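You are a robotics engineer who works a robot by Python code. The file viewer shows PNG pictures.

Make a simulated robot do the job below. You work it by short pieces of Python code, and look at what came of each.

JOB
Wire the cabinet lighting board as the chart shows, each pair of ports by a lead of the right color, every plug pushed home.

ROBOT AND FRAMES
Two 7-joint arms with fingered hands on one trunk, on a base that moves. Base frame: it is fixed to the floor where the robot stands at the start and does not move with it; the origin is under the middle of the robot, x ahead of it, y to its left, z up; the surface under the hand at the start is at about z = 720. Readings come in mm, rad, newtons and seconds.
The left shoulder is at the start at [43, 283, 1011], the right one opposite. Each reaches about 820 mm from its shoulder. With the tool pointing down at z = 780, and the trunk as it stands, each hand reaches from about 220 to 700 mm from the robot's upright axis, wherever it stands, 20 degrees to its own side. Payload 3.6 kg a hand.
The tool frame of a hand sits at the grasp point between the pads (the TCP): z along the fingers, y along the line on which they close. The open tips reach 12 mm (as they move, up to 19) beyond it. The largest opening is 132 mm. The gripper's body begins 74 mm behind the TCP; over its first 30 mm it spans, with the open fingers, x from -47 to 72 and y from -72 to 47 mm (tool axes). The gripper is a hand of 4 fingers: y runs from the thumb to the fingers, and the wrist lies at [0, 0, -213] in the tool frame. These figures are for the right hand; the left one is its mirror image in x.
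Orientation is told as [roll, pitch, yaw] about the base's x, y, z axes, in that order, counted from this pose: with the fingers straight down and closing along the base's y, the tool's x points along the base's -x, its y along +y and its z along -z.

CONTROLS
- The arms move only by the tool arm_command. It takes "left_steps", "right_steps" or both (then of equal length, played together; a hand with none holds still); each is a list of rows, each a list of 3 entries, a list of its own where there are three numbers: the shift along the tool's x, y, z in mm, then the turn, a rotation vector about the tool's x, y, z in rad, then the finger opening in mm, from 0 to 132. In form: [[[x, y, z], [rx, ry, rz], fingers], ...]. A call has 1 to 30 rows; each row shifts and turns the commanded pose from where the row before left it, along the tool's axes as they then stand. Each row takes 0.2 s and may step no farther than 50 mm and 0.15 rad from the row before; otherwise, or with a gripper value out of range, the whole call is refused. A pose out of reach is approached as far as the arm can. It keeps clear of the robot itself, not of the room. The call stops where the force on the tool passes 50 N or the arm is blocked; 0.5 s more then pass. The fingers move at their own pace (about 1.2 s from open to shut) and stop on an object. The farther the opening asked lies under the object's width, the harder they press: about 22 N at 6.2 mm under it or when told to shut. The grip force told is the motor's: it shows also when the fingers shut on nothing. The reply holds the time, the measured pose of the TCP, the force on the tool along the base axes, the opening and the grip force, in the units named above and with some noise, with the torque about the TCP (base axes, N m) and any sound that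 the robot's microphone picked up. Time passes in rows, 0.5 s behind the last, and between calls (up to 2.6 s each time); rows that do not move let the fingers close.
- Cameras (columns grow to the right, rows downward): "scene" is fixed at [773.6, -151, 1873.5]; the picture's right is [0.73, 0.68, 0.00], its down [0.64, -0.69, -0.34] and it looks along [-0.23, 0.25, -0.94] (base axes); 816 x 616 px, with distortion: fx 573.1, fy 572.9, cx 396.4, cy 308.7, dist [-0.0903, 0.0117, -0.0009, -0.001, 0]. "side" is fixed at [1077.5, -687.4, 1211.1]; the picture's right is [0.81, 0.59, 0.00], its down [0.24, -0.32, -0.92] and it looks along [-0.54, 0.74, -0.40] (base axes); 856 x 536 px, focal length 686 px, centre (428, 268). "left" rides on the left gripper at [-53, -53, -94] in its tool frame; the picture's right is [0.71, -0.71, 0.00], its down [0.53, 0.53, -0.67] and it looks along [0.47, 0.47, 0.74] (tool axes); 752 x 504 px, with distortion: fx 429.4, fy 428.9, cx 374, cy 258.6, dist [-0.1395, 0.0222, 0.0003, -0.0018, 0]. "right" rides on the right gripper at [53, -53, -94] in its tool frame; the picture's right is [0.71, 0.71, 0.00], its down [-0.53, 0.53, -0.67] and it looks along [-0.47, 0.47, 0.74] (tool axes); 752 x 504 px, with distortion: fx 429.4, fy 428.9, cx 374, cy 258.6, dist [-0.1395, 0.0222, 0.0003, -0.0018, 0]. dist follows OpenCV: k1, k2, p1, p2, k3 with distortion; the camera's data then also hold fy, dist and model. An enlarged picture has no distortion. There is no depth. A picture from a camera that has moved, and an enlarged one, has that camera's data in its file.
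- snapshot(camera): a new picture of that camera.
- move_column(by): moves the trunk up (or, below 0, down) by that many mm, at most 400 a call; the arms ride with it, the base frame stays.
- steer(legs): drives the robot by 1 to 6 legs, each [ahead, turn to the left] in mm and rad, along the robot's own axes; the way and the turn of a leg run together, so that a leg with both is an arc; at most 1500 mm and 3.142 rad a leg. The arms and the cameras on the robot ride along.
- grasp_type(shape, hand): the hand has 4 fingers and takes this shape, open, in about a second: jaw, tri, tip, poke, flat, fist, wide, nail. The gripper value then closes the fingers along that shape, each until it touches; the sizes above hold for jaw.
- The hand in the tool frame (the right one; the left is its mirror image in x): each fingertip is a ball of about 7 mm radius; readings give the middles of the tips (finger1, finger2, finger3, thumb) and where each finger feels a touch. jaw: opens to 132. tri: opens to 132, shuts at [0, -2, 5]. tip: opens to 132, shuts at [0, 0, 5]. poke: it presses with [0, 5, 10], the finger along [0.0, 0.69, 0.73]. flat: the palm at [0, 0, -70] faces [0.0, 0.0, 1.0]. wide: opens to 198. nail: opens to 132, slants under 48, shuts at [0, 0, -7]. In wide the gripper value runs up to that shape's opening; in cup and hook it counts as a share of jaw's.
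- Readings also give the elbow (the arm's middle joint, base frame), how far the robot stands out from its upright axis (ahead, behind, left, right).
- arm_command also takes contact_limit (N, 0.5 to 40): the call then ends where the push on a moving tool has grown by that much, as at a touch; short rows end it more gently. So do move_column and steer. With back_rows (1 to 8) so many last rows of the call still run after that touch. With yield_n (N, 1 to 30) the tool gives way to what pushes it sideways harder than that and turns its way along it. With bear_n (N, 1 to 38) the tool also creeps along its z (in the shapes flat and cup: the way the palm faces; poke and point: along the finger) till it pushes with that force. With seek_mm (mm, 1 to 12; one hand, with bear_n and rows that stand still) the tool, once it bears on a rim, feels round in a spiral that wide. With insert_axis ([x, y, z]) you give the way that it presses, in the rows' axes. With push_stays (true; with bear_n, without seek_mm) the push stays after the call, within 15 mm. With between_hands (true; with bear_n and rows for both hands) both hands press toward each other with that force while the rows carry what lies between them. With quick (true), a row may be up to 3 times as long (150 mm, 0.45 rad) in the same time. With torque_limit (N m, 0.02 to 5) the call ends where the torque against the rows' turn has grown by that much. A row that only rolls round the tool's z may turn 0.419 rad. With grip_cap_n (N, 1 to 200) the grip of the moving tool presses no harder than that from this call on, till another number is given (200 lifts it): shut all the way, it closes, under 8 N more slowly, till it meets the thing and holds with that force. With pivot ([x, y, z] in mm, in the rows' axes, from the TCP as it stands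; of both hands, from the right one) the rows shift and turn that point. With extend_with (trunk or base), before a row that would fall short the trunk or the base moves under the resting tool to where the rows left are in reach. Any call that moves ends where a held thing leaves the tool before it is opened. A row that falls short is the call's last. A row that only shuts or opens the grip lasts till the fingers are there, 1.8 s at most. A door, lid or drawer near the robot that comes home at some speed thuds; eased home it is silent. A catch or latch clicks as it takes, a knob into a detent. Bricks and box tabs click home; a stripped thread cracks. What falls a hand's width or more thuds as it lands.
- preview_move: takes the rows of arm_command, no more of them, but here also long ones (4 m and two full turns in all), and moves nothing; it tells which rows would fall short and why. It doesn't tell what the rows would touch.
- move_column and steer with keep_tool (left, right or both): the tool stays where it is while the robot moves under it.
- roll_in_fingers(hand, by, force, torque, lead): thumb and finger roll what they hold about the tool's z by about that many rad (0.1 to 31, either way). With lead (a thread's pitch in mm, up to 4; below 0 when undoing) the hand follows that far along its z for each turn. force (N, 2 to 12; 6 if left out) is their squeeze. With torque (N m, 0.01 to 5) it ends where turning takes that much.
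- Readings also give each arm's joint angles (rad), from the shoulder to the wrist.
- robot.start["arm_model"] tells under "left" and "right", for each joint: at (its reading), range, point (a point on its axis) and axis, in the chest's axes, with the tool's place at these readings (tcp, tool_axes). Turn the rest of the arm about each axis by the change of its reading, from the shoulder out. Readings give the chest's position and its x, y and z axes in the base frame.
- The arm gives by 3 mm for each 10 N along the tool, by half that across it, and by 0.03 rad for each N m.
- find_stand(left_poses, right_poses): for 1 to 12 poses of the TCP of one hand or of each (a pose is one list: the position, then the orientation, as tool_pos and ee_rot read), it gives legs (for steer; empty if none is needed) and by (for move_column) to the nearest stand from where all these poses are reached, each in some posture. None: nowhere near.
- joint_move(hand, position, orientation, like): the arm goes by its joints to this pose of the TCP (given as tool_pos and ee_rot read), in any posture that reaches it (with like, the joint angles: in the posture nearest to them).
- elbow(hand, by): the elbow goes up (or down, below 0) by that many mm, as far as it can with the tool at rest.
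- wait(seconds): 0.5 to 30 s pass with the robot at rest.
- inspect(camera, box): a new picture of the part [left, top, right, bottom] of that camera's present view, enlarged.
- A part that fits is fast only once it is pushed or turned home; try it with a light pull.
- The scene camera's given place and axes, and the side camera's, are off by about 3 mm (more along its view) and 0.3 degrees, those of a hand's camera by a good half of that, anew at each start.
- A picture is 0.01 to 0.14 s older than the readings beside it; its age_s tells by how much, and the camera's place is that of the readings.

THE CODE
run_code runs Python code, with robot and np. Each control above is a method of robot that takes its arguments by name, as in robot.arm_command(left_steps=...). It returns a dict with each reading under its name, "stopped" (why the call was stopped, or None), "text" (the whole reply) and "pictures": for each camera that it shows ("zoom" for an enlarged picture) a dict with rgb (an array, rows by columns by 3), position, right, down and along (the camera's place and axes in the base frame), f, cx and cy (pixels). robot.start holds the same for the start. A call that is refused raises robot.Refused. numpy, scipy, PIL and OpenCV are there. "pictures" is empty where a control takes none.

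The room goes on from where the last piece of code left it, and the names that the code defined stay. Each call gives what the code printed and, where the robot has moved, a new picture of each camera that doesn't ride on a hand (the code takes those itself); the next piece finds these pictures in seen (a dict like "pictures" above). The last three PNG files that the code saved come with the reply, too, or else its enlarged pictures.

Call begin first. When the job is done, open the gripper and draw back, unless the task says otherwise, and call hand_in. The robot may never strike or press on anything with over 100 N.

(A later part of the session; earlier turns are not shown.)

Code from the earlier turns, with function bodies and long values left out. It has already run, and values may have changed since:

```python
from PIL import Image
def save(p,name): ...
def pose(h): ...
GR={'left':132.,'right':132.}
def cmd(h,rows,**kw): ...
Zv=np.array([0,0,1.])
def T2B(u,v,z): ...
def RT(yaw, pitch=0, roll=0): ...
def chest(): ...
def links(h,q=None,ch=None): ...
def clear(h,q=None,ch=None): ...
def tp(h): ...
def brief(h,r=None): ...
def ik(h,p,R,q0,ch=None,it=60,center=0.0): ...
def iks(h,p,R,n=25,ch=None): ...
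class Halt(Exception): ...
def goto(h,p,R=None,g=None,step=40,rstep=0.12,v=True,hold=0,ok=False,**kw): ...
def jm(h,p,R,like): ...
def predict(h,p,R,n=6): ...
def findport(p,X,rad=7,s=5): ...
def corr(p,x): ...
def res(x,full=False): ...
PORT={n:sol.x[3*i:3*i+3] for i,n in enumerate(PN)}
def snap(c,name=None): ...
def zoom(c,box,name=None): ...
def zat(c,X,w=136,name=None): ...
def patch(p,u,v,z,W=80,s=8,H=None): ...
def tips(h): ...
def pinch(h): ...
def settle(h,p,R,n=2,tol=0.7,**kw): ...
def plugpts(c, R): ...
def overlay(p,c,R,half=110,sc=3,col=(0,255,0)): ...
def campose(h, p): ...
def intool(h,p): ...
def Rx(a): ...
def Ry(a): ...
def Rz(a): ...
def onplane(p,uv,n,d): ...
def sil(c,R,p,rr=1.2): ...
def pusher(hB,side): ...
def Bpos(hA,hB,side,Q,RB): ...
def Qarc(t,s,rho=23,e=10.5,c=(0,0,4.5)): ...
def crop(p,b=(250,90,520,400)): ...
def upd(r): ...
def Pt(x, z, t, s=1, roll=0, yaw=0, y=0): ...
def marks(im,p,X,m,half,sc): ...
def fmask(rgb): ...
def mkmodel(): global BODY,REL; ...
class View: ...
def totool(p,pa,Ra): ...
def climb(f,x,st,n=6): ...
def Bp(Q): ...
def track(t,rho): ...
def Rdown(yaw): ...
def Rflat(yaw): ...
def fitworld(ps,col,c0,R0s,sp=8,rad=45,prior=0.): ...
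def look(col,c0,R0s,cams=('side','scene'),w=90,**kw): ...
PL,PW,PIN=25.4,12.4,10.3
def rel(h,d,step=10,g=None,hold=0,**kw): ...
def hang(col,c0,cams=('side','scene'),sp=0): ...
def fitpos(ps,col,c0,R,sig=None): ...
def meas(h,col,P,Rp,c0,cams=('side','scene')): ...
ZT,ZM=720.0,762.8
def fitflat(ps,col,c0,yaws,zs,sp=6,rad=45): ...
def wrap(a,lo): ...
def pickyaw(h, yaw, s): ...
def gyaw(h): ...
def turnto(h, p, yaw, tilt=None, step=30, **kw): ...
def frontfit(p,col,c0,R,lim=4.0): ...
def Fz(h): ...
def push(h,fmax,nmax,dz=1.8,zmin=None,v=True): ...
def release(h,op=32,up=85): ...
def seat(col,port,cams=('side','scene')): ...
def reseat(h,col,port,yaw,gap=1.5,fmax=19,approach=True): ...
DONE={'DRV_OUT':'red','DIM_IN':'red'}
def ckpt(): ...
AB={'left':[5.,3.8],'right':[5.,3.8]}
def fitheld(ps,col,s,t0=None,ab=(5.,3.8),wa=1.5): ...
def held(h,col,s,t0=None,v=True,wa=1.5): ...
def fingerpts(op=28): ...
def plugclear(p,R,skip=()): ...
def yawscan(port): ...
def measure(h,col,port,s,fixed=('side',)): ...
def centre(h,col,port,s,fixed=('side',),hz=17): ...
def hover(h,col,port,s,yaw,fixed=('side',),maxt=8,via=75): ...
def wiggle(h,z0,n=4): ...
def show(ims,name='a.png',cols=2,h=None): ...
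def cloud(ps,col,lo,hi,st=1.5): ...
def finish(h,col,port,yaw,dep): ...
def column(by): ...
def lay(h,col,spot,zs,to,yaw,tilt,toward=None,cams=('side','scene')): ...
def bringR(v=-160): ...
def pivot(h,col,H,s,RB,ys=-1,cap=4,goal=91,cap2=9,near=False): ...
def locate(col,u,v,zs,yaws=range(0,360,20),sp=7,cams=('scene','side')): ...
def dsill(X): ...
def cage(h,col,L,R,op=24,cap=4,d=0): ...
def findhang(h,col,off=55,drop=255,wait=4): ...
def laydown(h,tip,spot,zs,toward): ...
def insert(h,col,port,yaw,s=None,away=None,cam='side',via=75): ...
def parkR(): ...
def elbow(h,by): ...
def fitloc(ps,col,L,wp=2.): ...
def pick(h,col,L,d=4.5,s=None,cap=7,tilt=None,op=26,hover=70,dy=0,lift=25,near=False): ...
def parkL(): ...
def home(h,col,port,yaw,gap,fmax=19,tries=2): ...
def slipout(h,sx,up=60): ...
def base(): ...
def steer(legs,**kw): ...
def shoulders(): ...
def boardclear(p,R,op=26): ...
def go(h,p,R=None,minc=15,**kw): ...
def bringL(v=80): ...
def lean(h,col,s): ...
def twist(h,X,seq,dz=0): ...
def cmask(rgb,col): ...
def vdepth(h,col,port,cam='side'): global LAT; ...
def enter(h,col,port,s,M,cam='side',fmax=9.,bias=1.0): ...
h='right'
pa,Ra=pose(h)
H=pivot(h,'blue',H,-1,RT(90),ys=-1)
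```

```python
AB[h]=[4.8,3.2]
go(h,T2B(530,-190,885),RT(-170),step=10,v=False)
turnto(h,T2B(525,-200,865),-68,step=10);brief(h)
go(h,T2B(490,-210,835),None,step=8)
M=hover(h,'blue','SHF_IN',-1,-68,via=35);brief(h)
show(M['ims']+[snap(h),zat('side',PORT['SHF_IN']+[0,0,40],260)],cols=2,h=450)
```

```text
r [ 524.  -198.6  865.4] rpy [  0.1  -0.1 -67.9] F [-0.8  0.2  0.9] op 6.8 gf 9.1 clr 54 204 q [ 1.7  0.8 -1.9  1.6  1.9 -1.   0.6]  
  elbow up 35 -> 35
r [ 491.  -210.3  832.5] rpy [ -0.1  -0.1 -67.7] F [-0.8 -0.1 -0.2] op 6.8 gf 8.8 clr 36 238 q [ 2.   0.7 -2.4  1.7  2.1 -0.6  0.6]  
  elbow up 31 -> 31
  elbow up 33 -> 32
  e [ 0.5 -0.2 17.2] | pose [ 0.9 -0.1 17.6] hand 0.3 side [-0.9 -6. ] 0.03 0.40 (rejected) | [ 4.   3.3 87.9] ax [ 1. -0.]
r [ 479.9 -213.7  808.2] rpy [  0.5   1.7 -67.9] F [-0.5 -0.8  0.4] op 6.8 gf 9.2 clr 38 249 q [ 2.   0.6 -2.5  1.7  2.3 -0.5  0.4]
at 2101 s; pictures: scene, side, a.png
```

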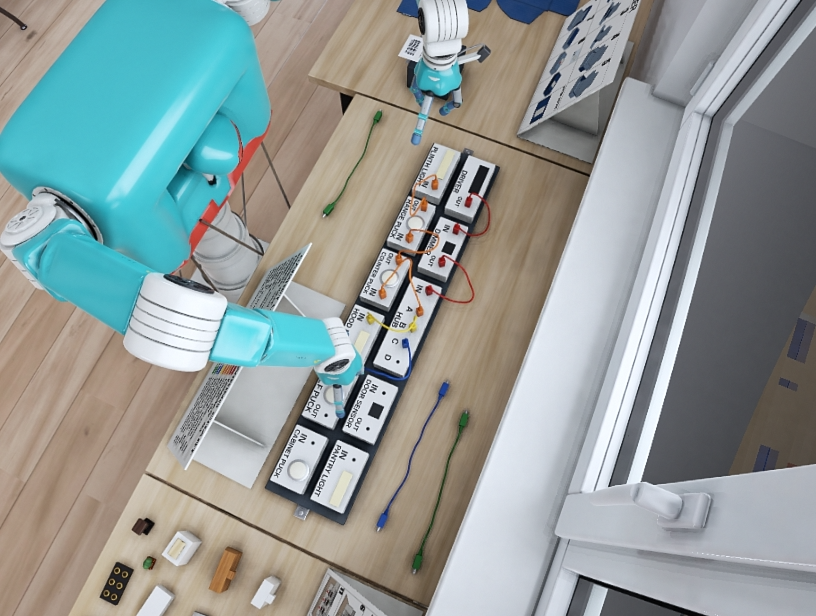

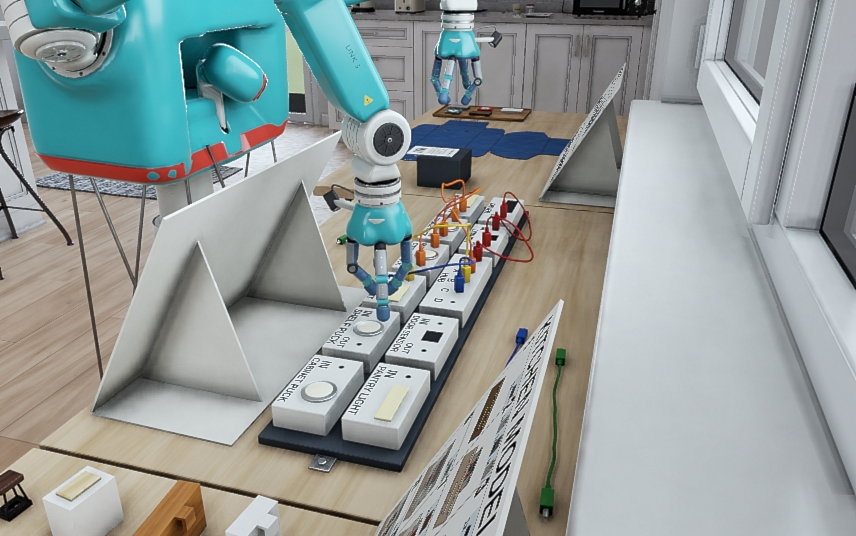

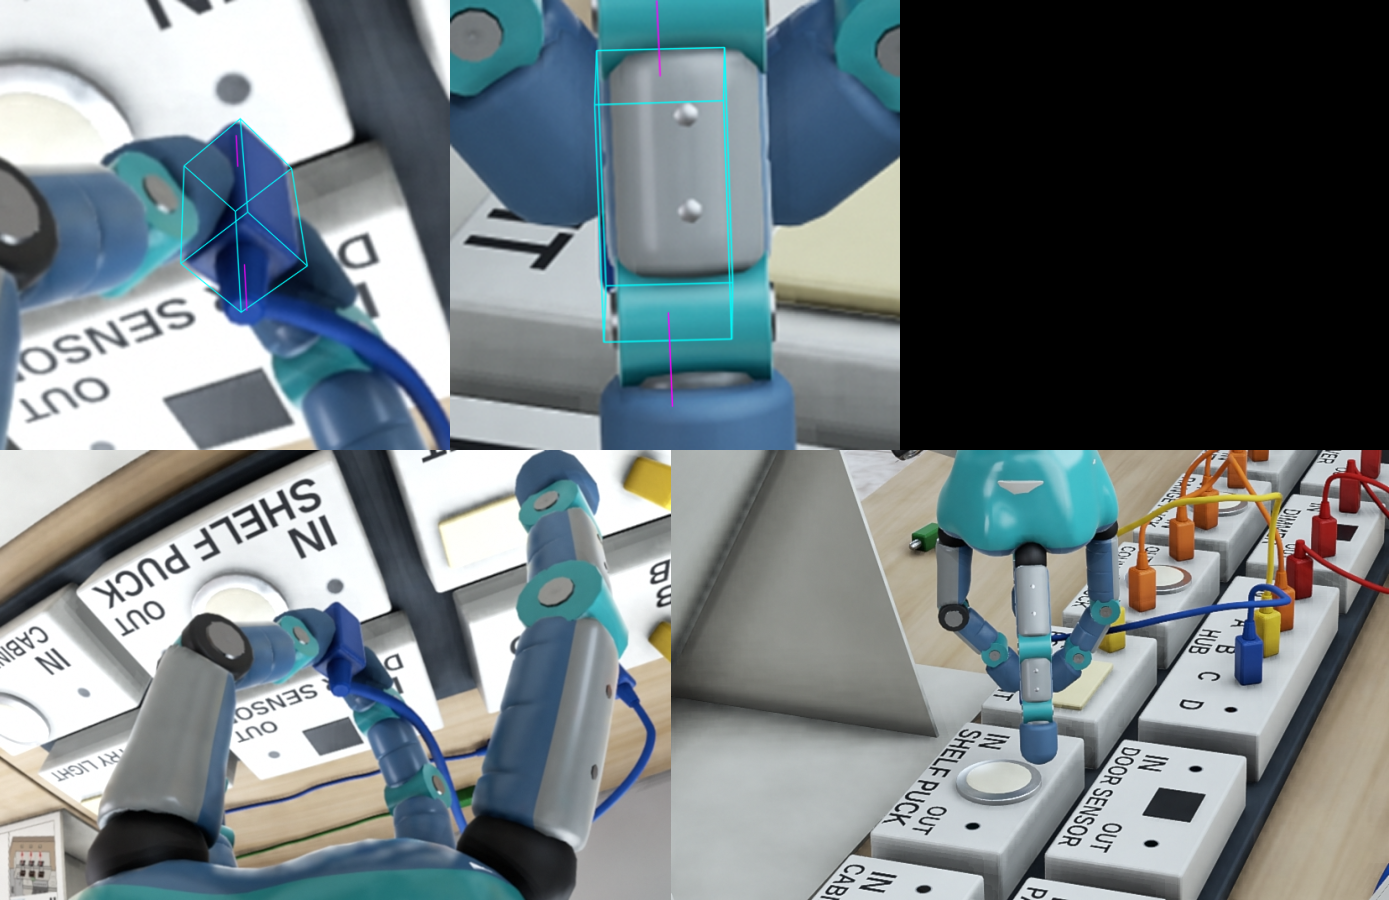

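```python
def go(h,p,R=None,minc=15,**kw):
    if R is None: R=pose(h)[1]
    m,e,q=predict(h,p,R);c=clear(h,q)
    if h=='right' and min(c['upper'][0],c['fore'][0])<50:
        upd(robot.elbow(hand=h,by=70));m0=m;m,e,q=predict(h,p,R);print('  elbow up',m0[0],'->',m[0])
    if min(m)<minc or (h=='right' and m[0]<15): raise Halt(f'clearance {m} e {e} q {q}')
    return goto(h,p,R,**kw)
M=hover(h,'blue','SHF_IN',-1,-46,via=24);brief(h);print(clear(h))
show(M['ims']+[snap(h),zat('side',PORT['SHF_IN']+[0,0,40],260)],cols=2,h=450)
```

```text
e [ 0.5 -0.1 17.4] | pose [ 0.8 -0.5 19. ] hand -0.7 side [-0.2 -1.7] 0.78 0.00 | [ 4.9  2.9 87.8] ax [-0.  1.]
r [ 481.1 -213.6  810.5] rpy [  0.1   2.9 -46.3] F [ 0.5  0.1 -0.2] op 6.8 gf 8.5 clr 34 244 q [ 1.8  0.8 -2.2  1.7  2.  -0.7  0.2]  
{'upper': (179, 440), 'fore': (76, 252), 'hand': (70, 244), 'cam': (34, 357)}
at 2103 s; pictures: scene, side, a.png
```

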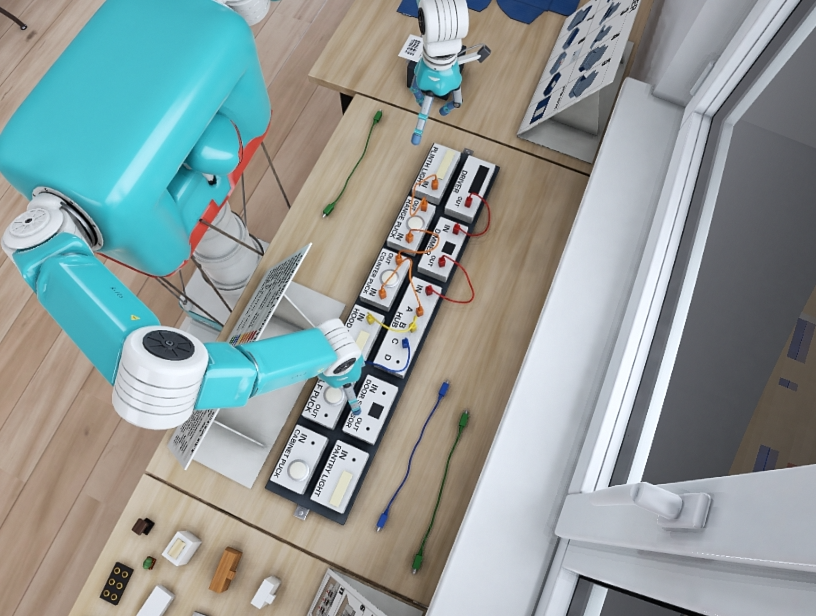

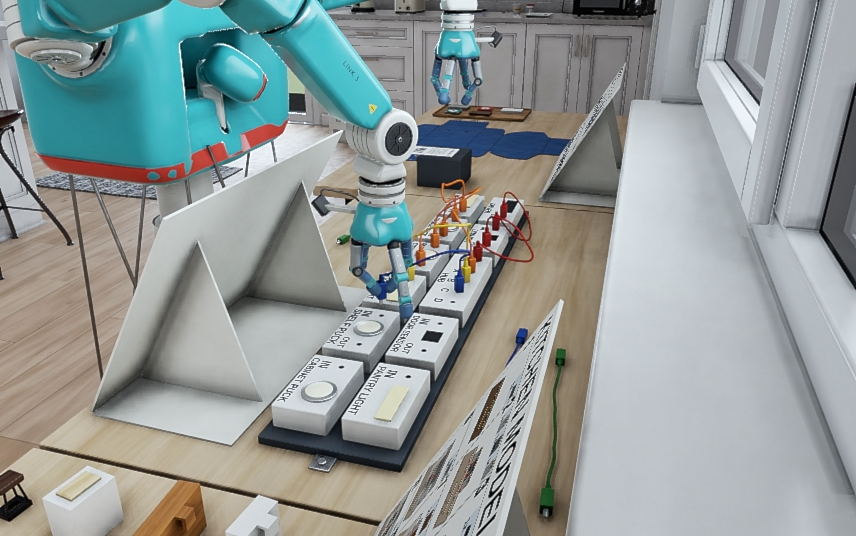

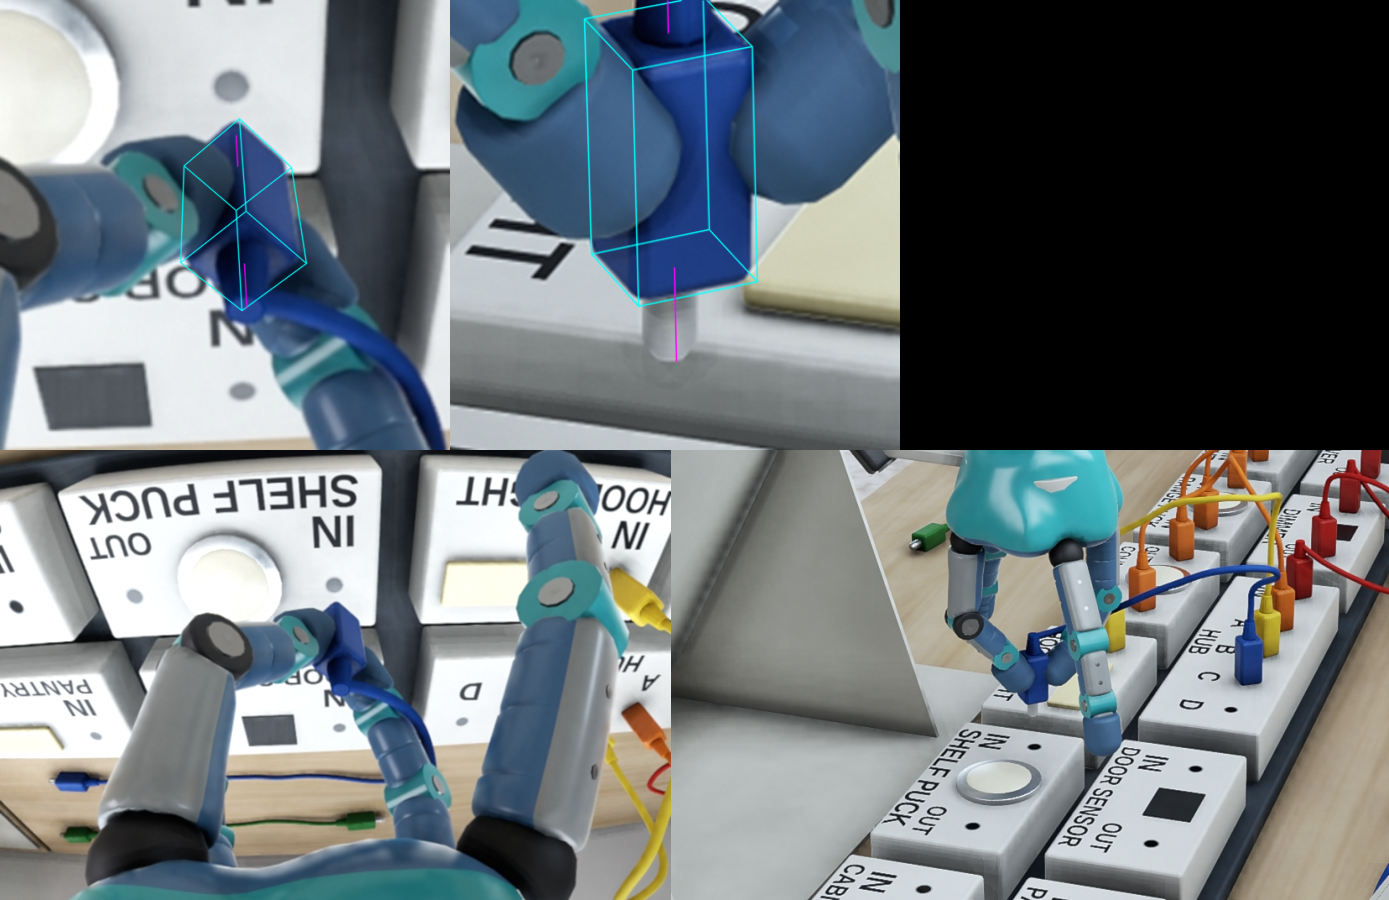

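```python
dep,ims=enter(h,'blue','SHF_IN',-1,M)
release(h,op=24,up=3);home(h,'blue','SHF_IN',-46,max(0,PIN-dep))
show(ims[-2:]+[snap(h),zat('side',PORT['SHF_IN']+[0,0,40],260)],cols=2,h=450)
```

```text
['F3.9 d3.4 lean-1.1 lat0.3', 'F4.5 d4.3 lean-1.5 lat0.3', 'F6.1 d4.8 lean-1.0 lat0.5']
  regrip [-0.8 -0.4 27.9] [0.1 1.1 5.5] [-0.3 -0.8 -0.1]
  push 27.6/2.2 27.8/5.2 27.3/6.6 26.4/8.4 24.3/9.8 21.4/7.4 21.3/9.9 20.9/13.3 20.2/18.0 19.9/18.0 18.8/21.4 F [-0.8 -2.6 21.4] T [0.04, 0.0, -0.02]
at 2135 s; pictures: scene, side, a.png
```

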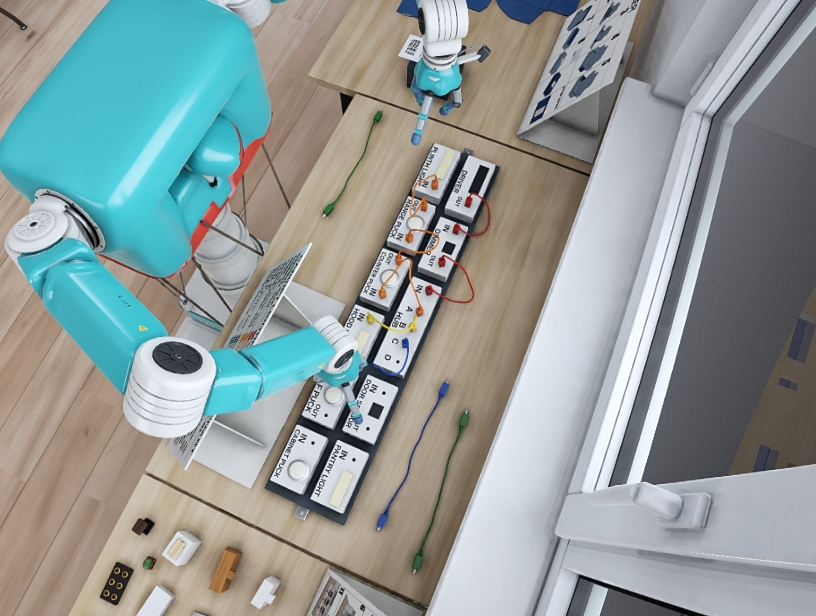

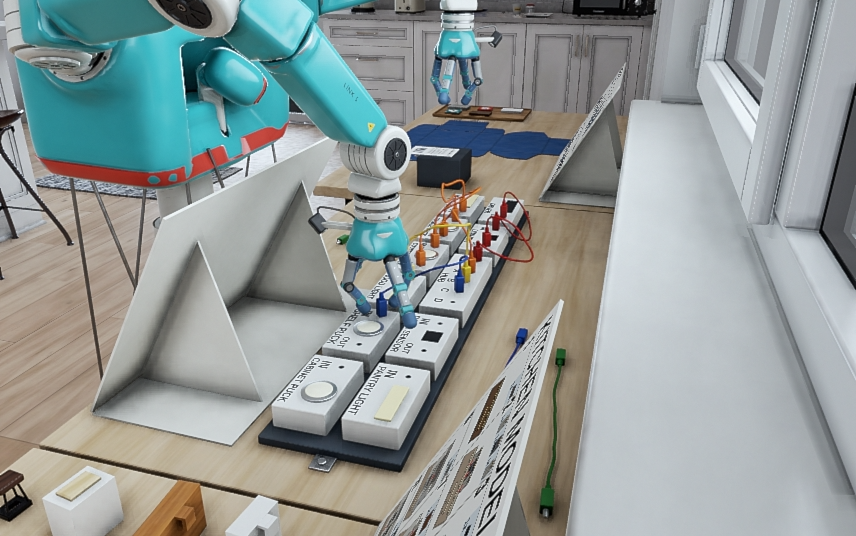

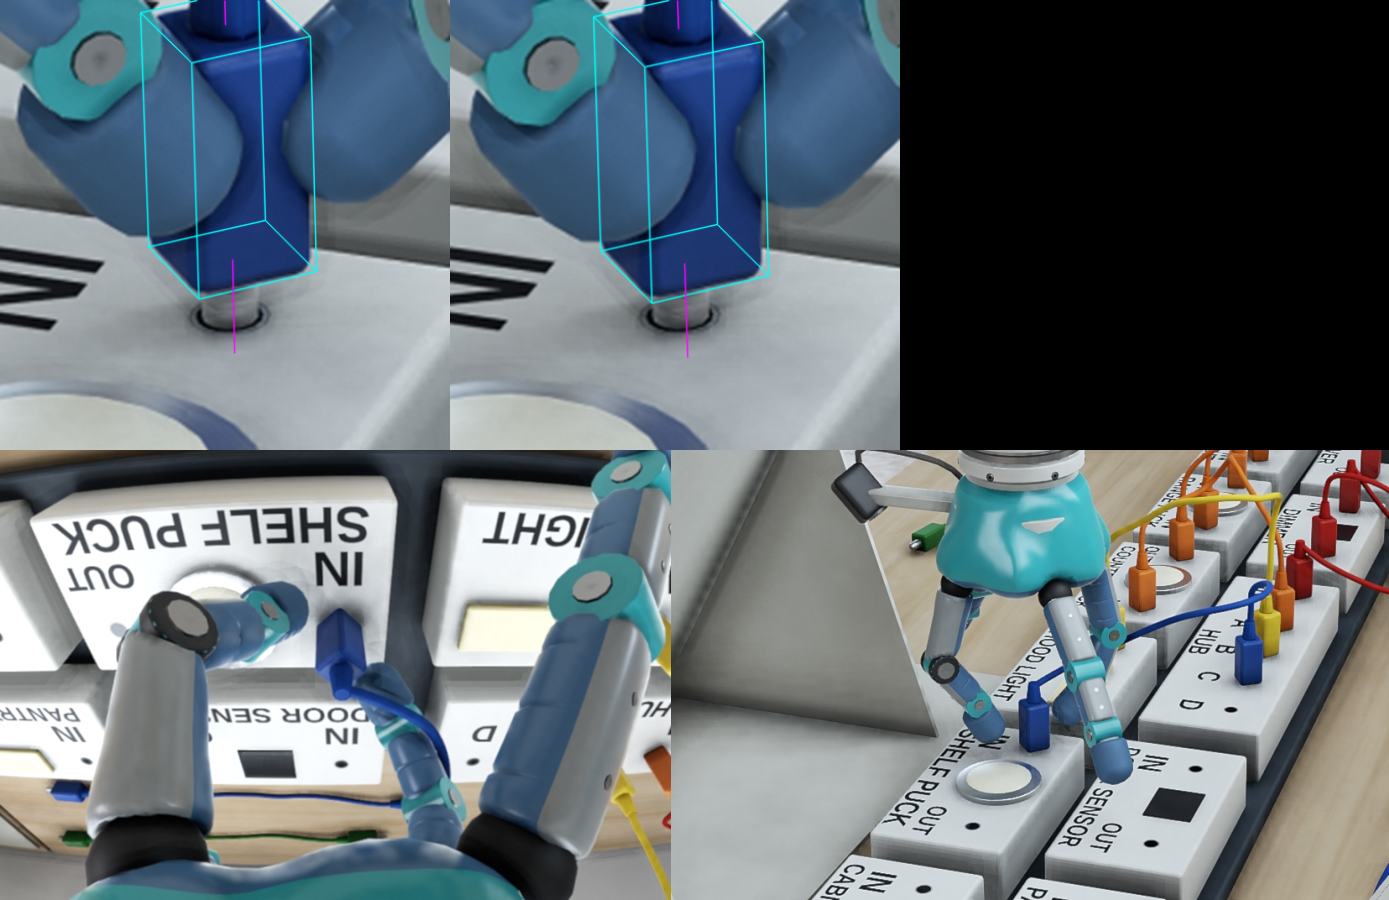

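```python
slipout(h,1,up=10);brief(h)
go(h,T2B(555,-290,930),None,step=10,v=False);go(h,T2B(550,-400,1080),None,v=False)
ims=[]
for n in('SHF_IN','HUB_C'): ims+=seat(DONE[n],n)[1]
ps=[zat('side',T2B(530,-160,800),200),zat('scene',T2B(530,-160,800),150)]
show(ims+ps,cols=3,h=480)
```

```text
r [ 504.  -243.   858.6] rpy [ -0.2  -0.2 -45.7] F [ 0.6 -0.3 -0.8] op 25.5 gf 0.1 clr 31 224 q [ 1.9  0.9 -2.1  1.7  1.9 -0.9  0.2]  
SHF_IN blue gap 0.3 yaw 43 score 634
HUB_C blue gap 0.3 yaw 34 score 652
at 2145 s; pictures: scene, side, a.png
```

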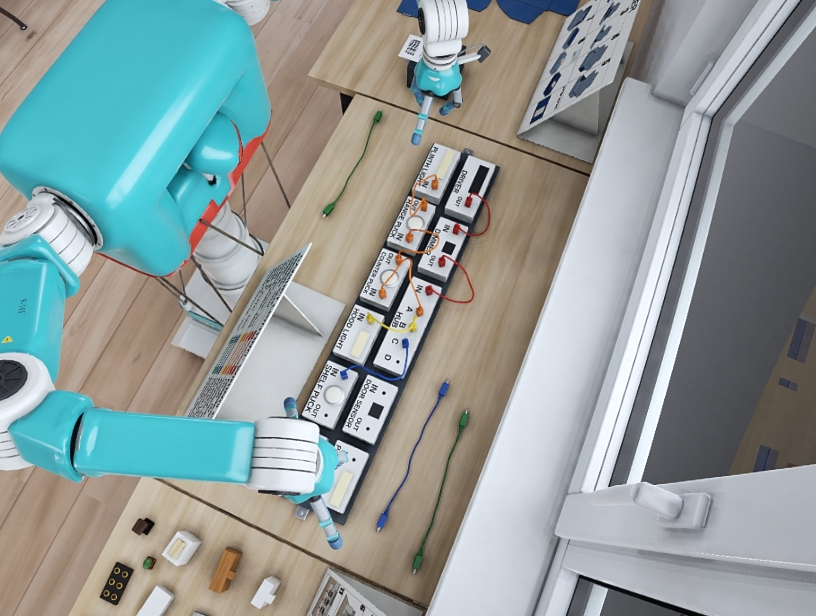

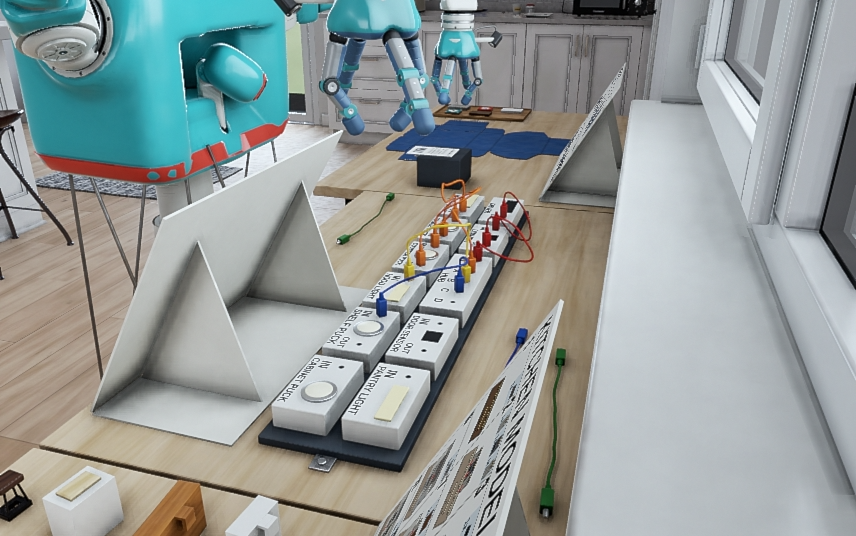

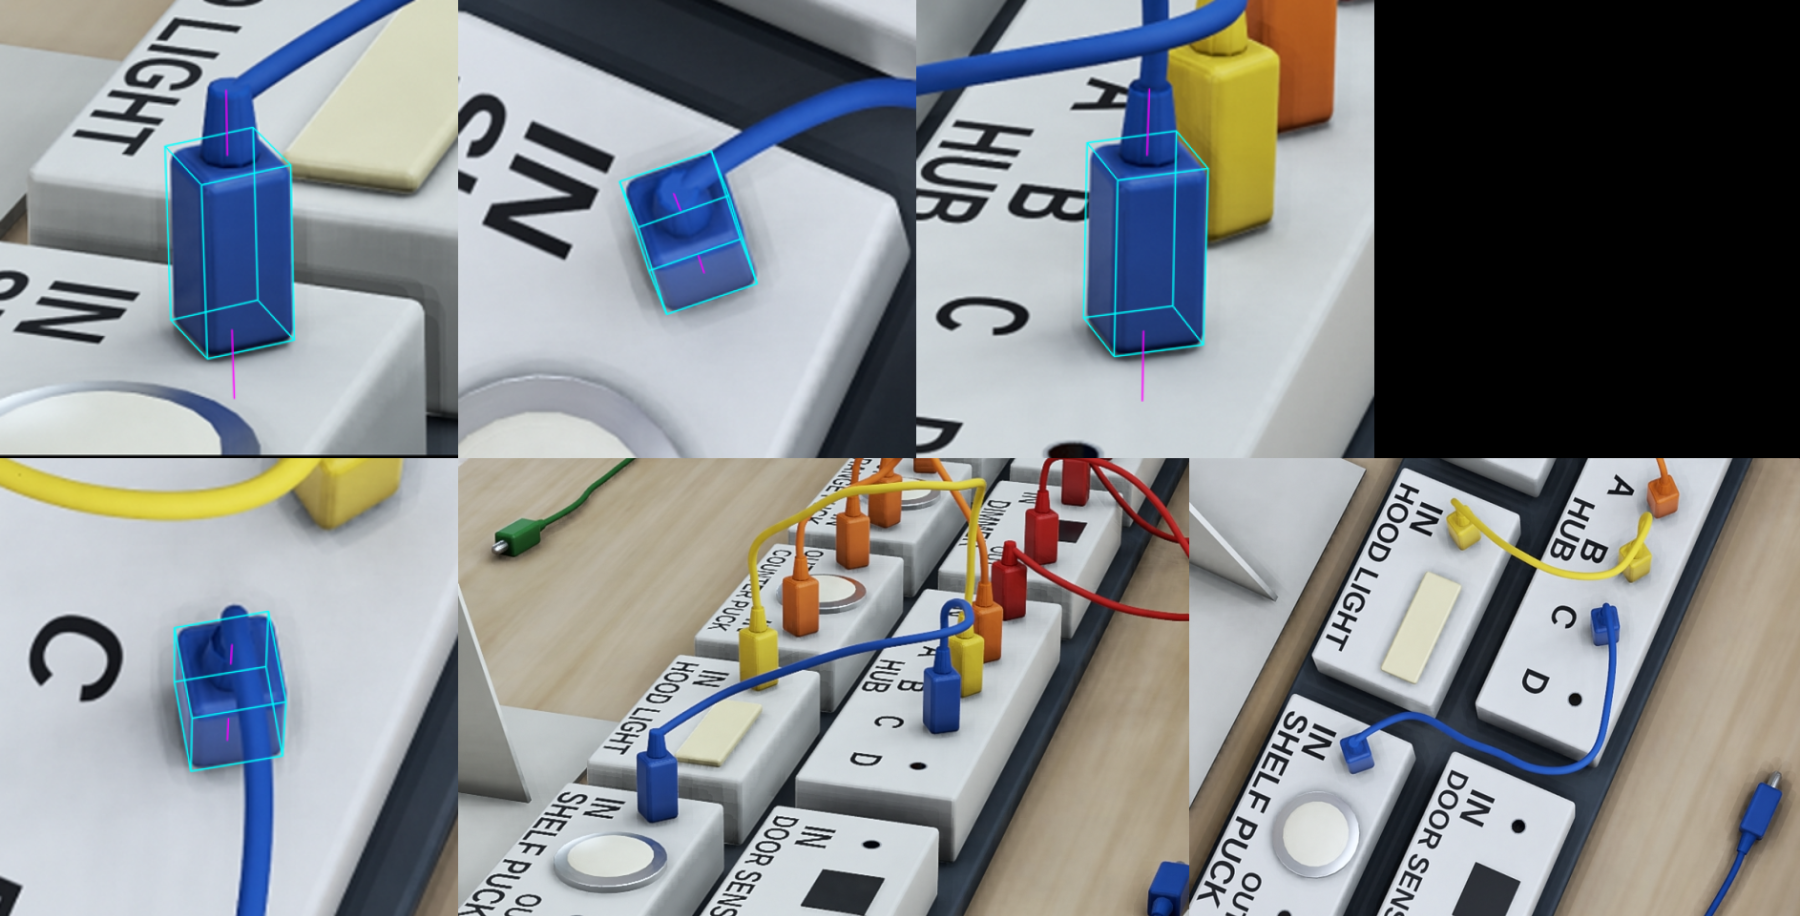

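```python
GR[h]=22
turnto(h,T2B(575,-215,960),53);go(h,T2B(580,-190,905),None,step=12,hold=1)
ps=[zat('side',T2B(530,-160,820),200),snap(h)]
g=cloud(ps,'blue',(490,-215,805),(620,-110,865),st=1.3)
ang=np.degrees(np.arctan2(g[:,1]+150,g[:,0]-540))
for a in range(-150,50,15):
    k=np.abs(ang-a)<2.5
    if k.any(): print(a,np.round(np.median(g[k],0)),k.sum(),np.round(np.ptp(g[k],axis=0)))
show(ps,h=520)
```

```text
r [ 580.3 -190.1  905.6] rpy [ 0.1  0.1 52.9] F [-0.4 -1.4 -0.5] op 21.0 gf 0.0 clr 160 149 q [ 1.7  0.7 -1.8  1.3  1.9 -1.2 -1.7]  
-135 [ 498. -192.  808.] 186 [17. 18.  8.]
-120 [ 516. -190.  817.] 48 [21. 27.  6.]
-105 [ 529. -193.  824.] 56 [4. 8. 6.]
-90 [ 539. -194.  830.] 50 [4. 8. 6.]
-75 [ 552. -194.  835.] 52 [5. 7. 8.]
-60 [ 567. -195.  840.] 61 [8. 8. 8.]
-45 [ 581. -190.  843.] 141 [10. 12. 39.]
-30 [ 582. -175.  818.] 319 [14. 12. 48.]
-15 [ 584. -162.  844.] 27 [ 3.  3. 42.]
0 [ 581. -150.  834.] 159 [20.  3. 19.]
15 [ 573. -141.  826.] 244 [18.  7. 26.]
30 [ 571. -132.  819.] 314 [18. 13. 27.]
45 [ 568. -123.  814.] 304 [16. 17. 22.]
at 2150 s; pictures: scene, side, a.png
```

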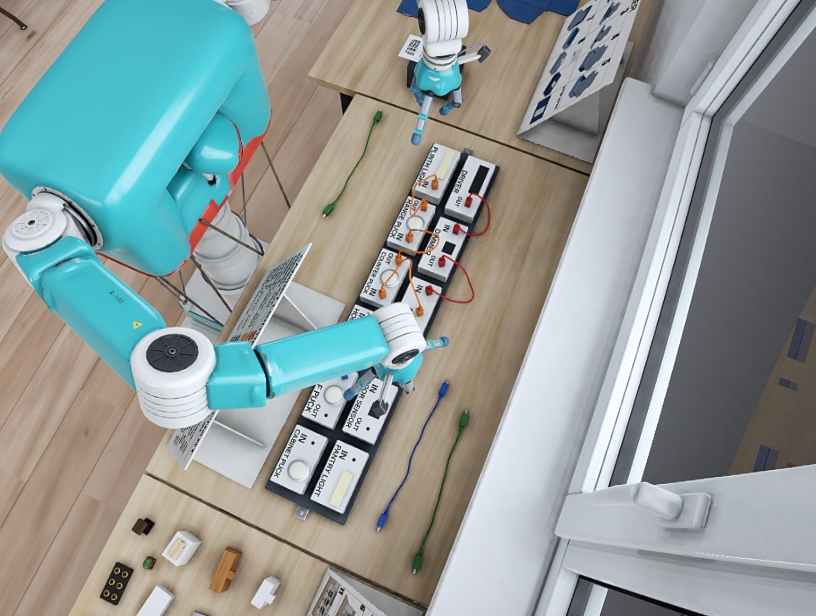

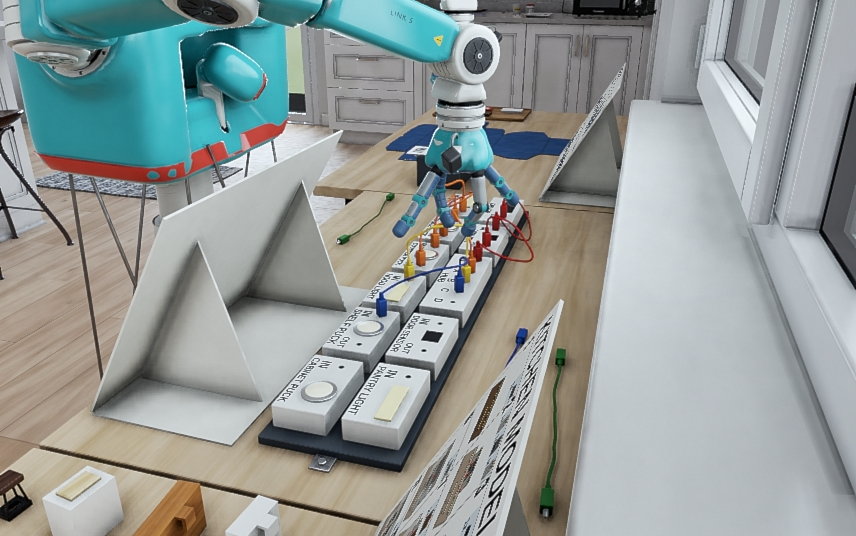

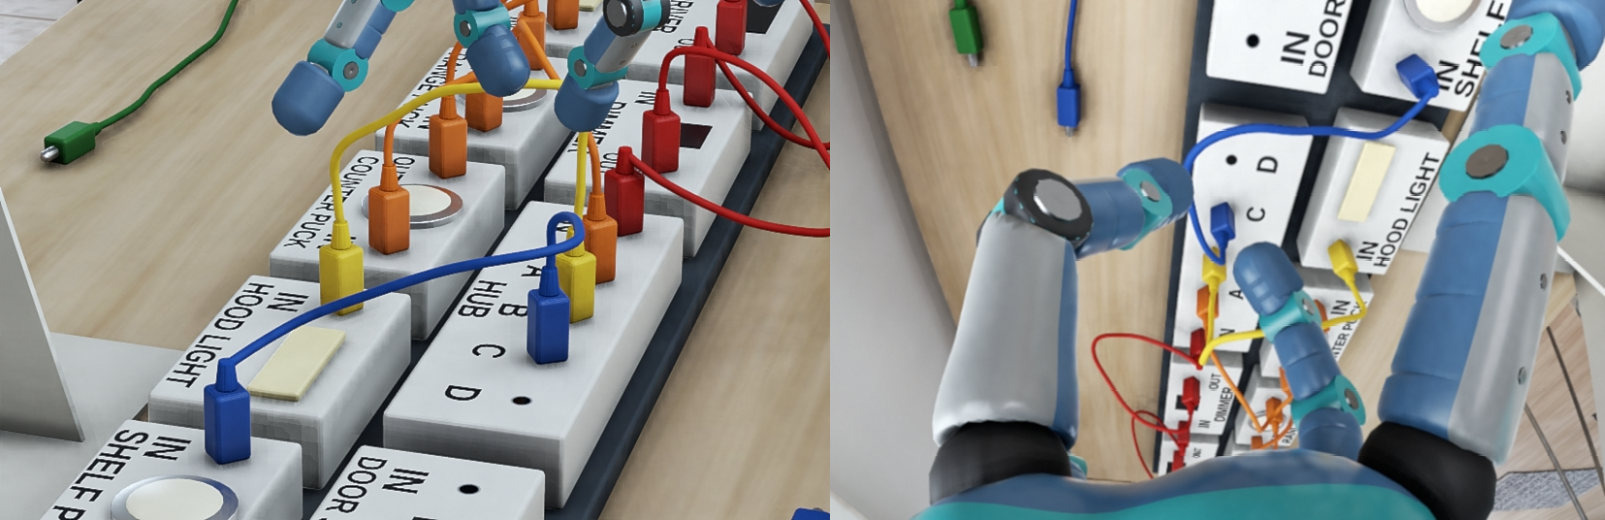

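```python
go(h,T2B(578,-192,865),RT(45),step=8,hold=1,v=False)
rel(h,T2B(578,-192,844.5)-pose(h)[0],step=4,hold=1,contact_limit=3)
cmd(h,[[[0,0,0],[0,0,0],0]]*3,grip_cap_n=4);i0=snap(h)
c0=np.array([525.6,-151,804.5]);out=np.array([0.78,-0.62,0])
ims=[i0]
for a in(50,70,90,110,128):
    q=c0+76*(np.cos(np.radians(a))*out+np.sin(np.radians(a))*Zv)
    r=rel(h,T2B(*q)-pose(h)[0],step=4,contact_limit=2.0)
    if r['stopped']: break
    if a==90: ims.append(snap(h))
brief(h)
show(ims+[snap(h),zat('side',T2B(530,-160,820),200)],cols=2,h=450)
```

```text
r [ 487.8 -122.7  863.2] rpy [ 0.1 -0.1 45. ] F [-0.3  0.4 -0.1] op 0.0 gf 3.9 clr 67 244 q [ 1.7  0.7 -1.8  1.7  1.8 -1.  -1.1]
at 2164 s; pictures: scene, side, a.png
```

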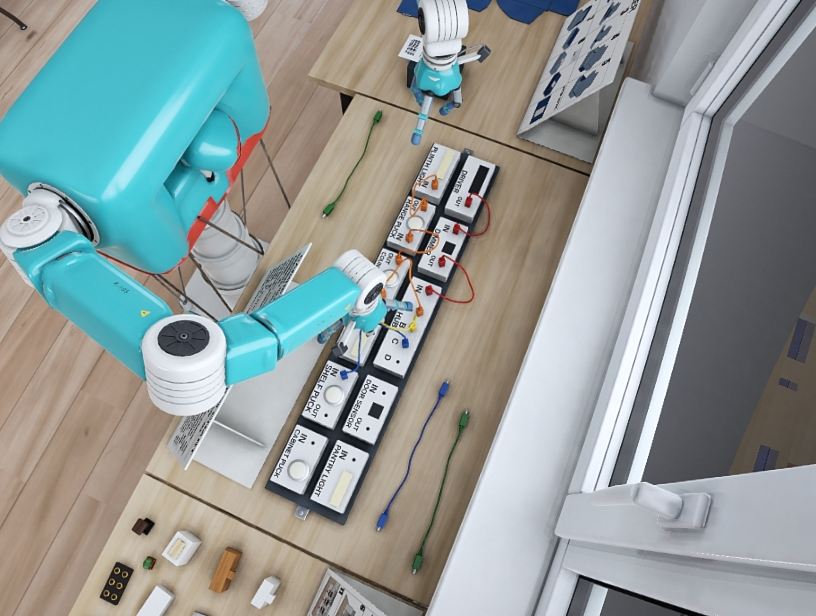

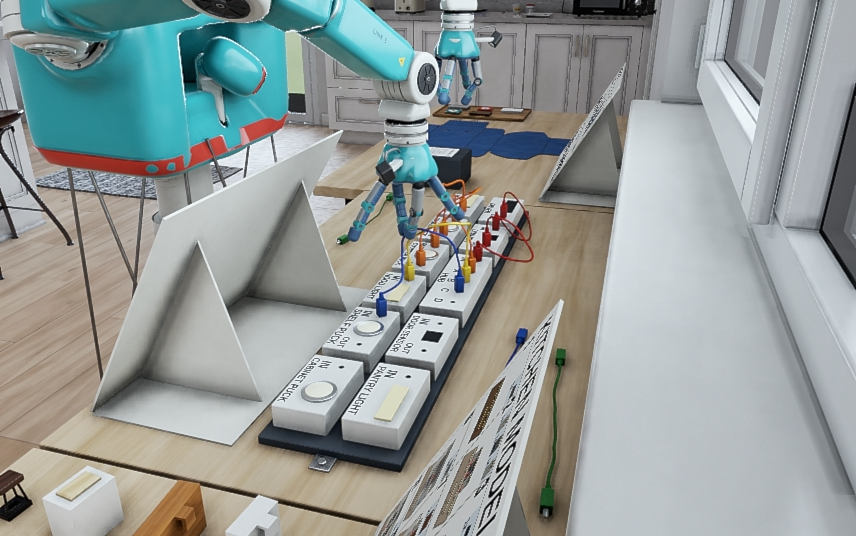

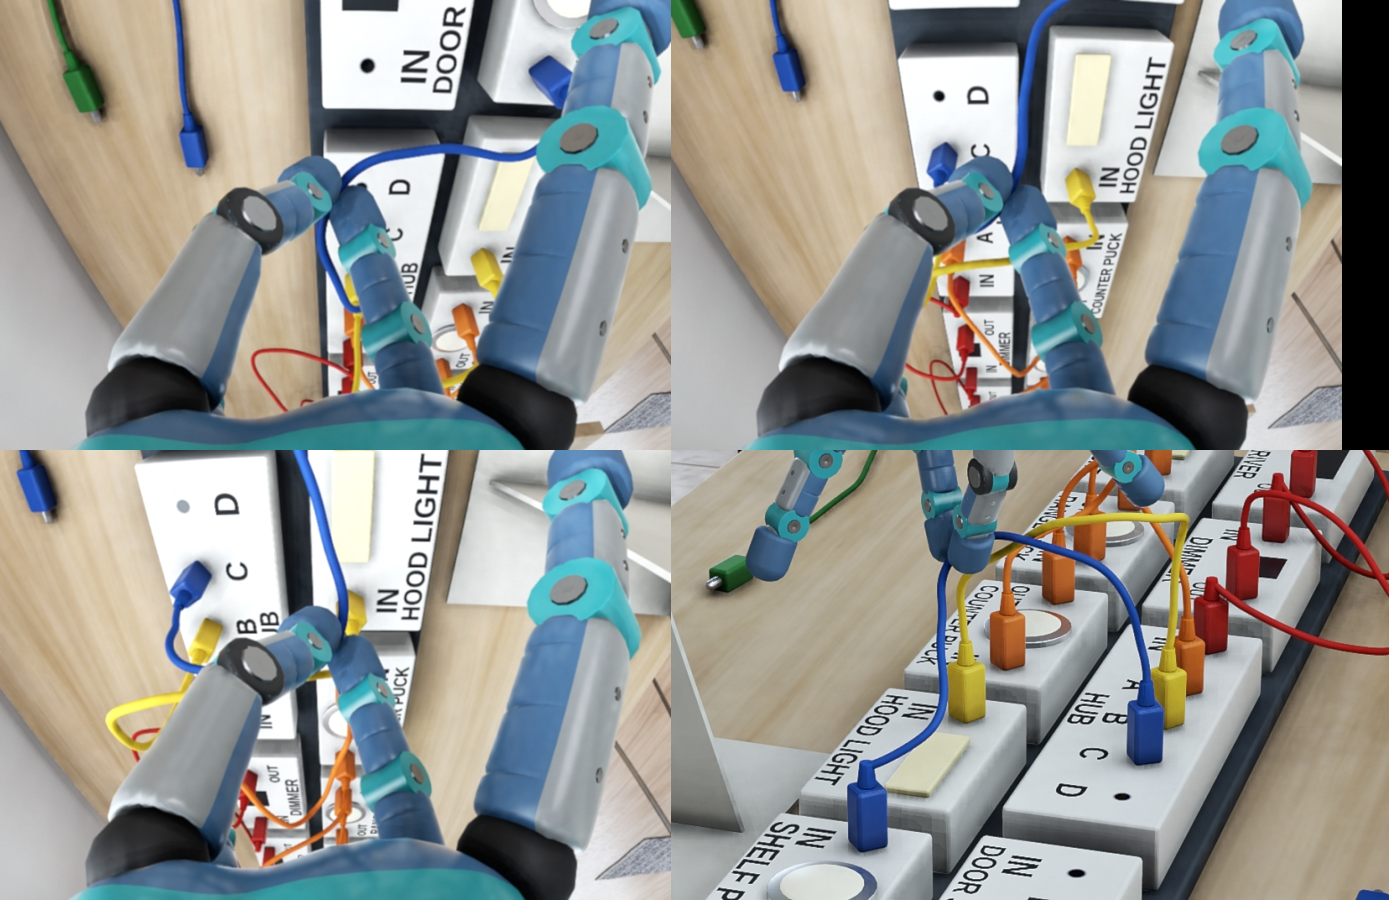

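```python
rel(h,T2B(-8,-3,-12),step=3,contact_limit=2)
cmd(h,[[[0,0,0],[0,0,0],6]]*2+[[[0,0,0],[0,0,0],16]]*3)
r=rel(h,T2B(12,0,80),step=5,contact_limit=2.5);go(h,T2B(540,-250,1020),None,v=False);go(h,T2B(480,-420,1120),RT(90),v=False)
ims=[]
for n in('SHF_IN','HUB_C'): ims+=seat(DONE[n],n)[1]
L=locate('green',274,410,ZT)
show([zat('side',T2B(530,-160,820),200),zat('scene',T2B(530,-160,800),150)]+L['ims'],cols=2,h=480)
```

```text
SHF_IN blue gap 0.2 yaw 42 score 639
HUB_C blue gap 0.3 yaw 34 score 657
flat [271.  410.6 726.2] yaw 90.8 727
  clear [(-20, 99), (-10, 99), (0, 99), (10, 99), (20, 99)]
at 2174 s; pictures: scene, side, a.png
```

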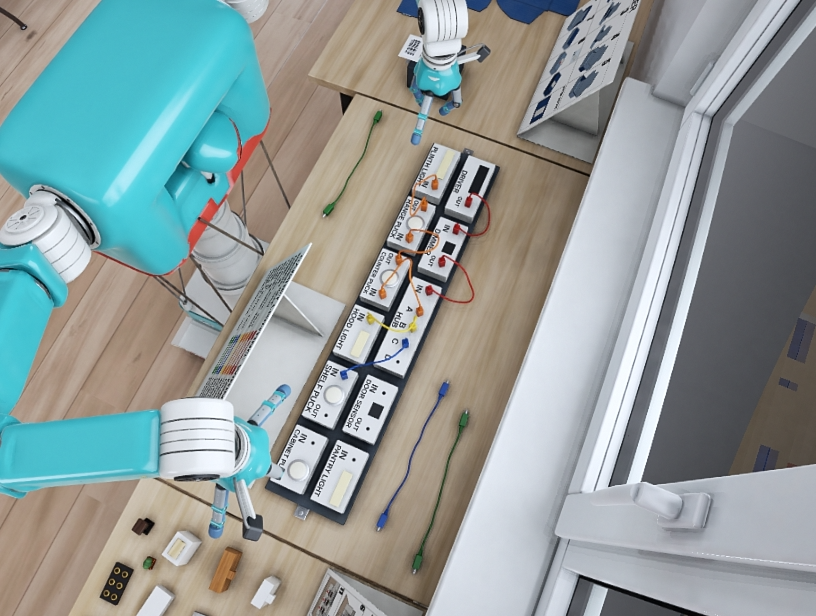

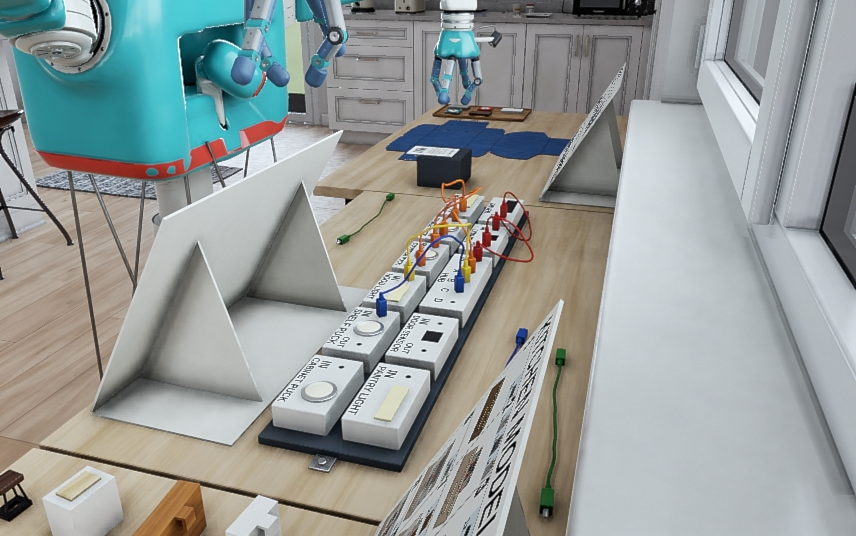

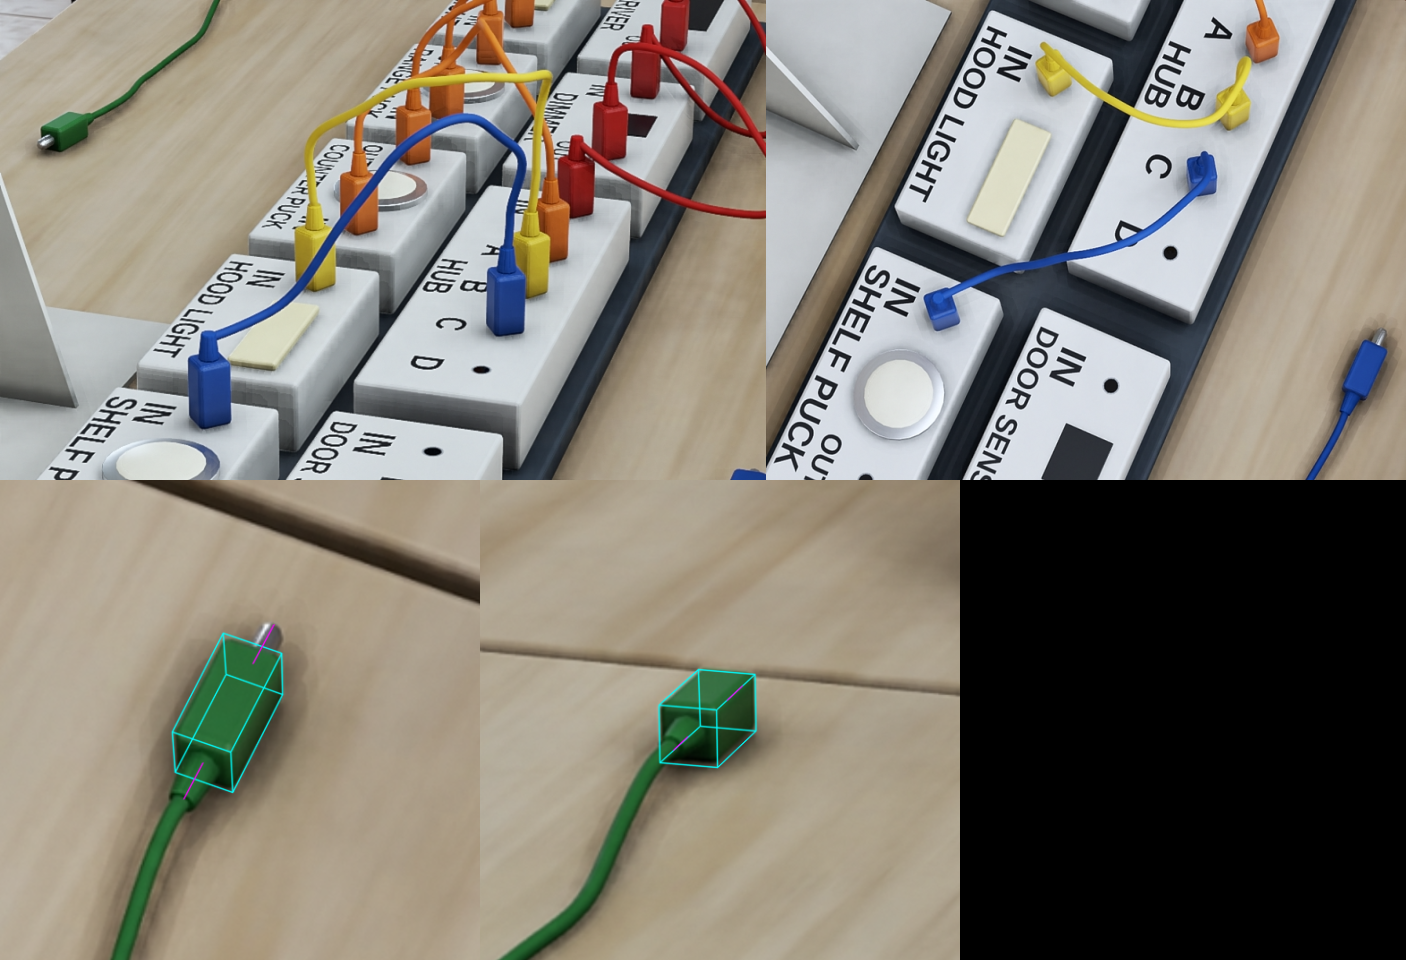

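```python
import inspect as _ins
ps=snap('scene');pd=snap('side')
Image.fromarray(patch(ps,500,0,730,W=1100,s=1.5,H=680)).save('a.png')
save(zoom('side',[150,130,700,480]),'b.png')
brief('left');brief('right')
```

```text
l [449.6 298.3 978.6] rpy [ 0.3  0.2 89.9] F [ 0.6  0.7 -0.3] op 21.0 gf 0.1 clr 320 272 q [ 1.4  1.3 -1.2  2.  -1.4  1.5  1. ]  
r [ 480.7 -420.7 1120.7] rpy [-0.2  0.2 90.3] F [-0.   0.8 -0.5] op 17.3 gf 0.1 clr 162 312 q [ 1.9  1.5 -1.6  1.6  2.  -1.7 -2.6]
at 2174 s; pictures: a.png, b.png
```

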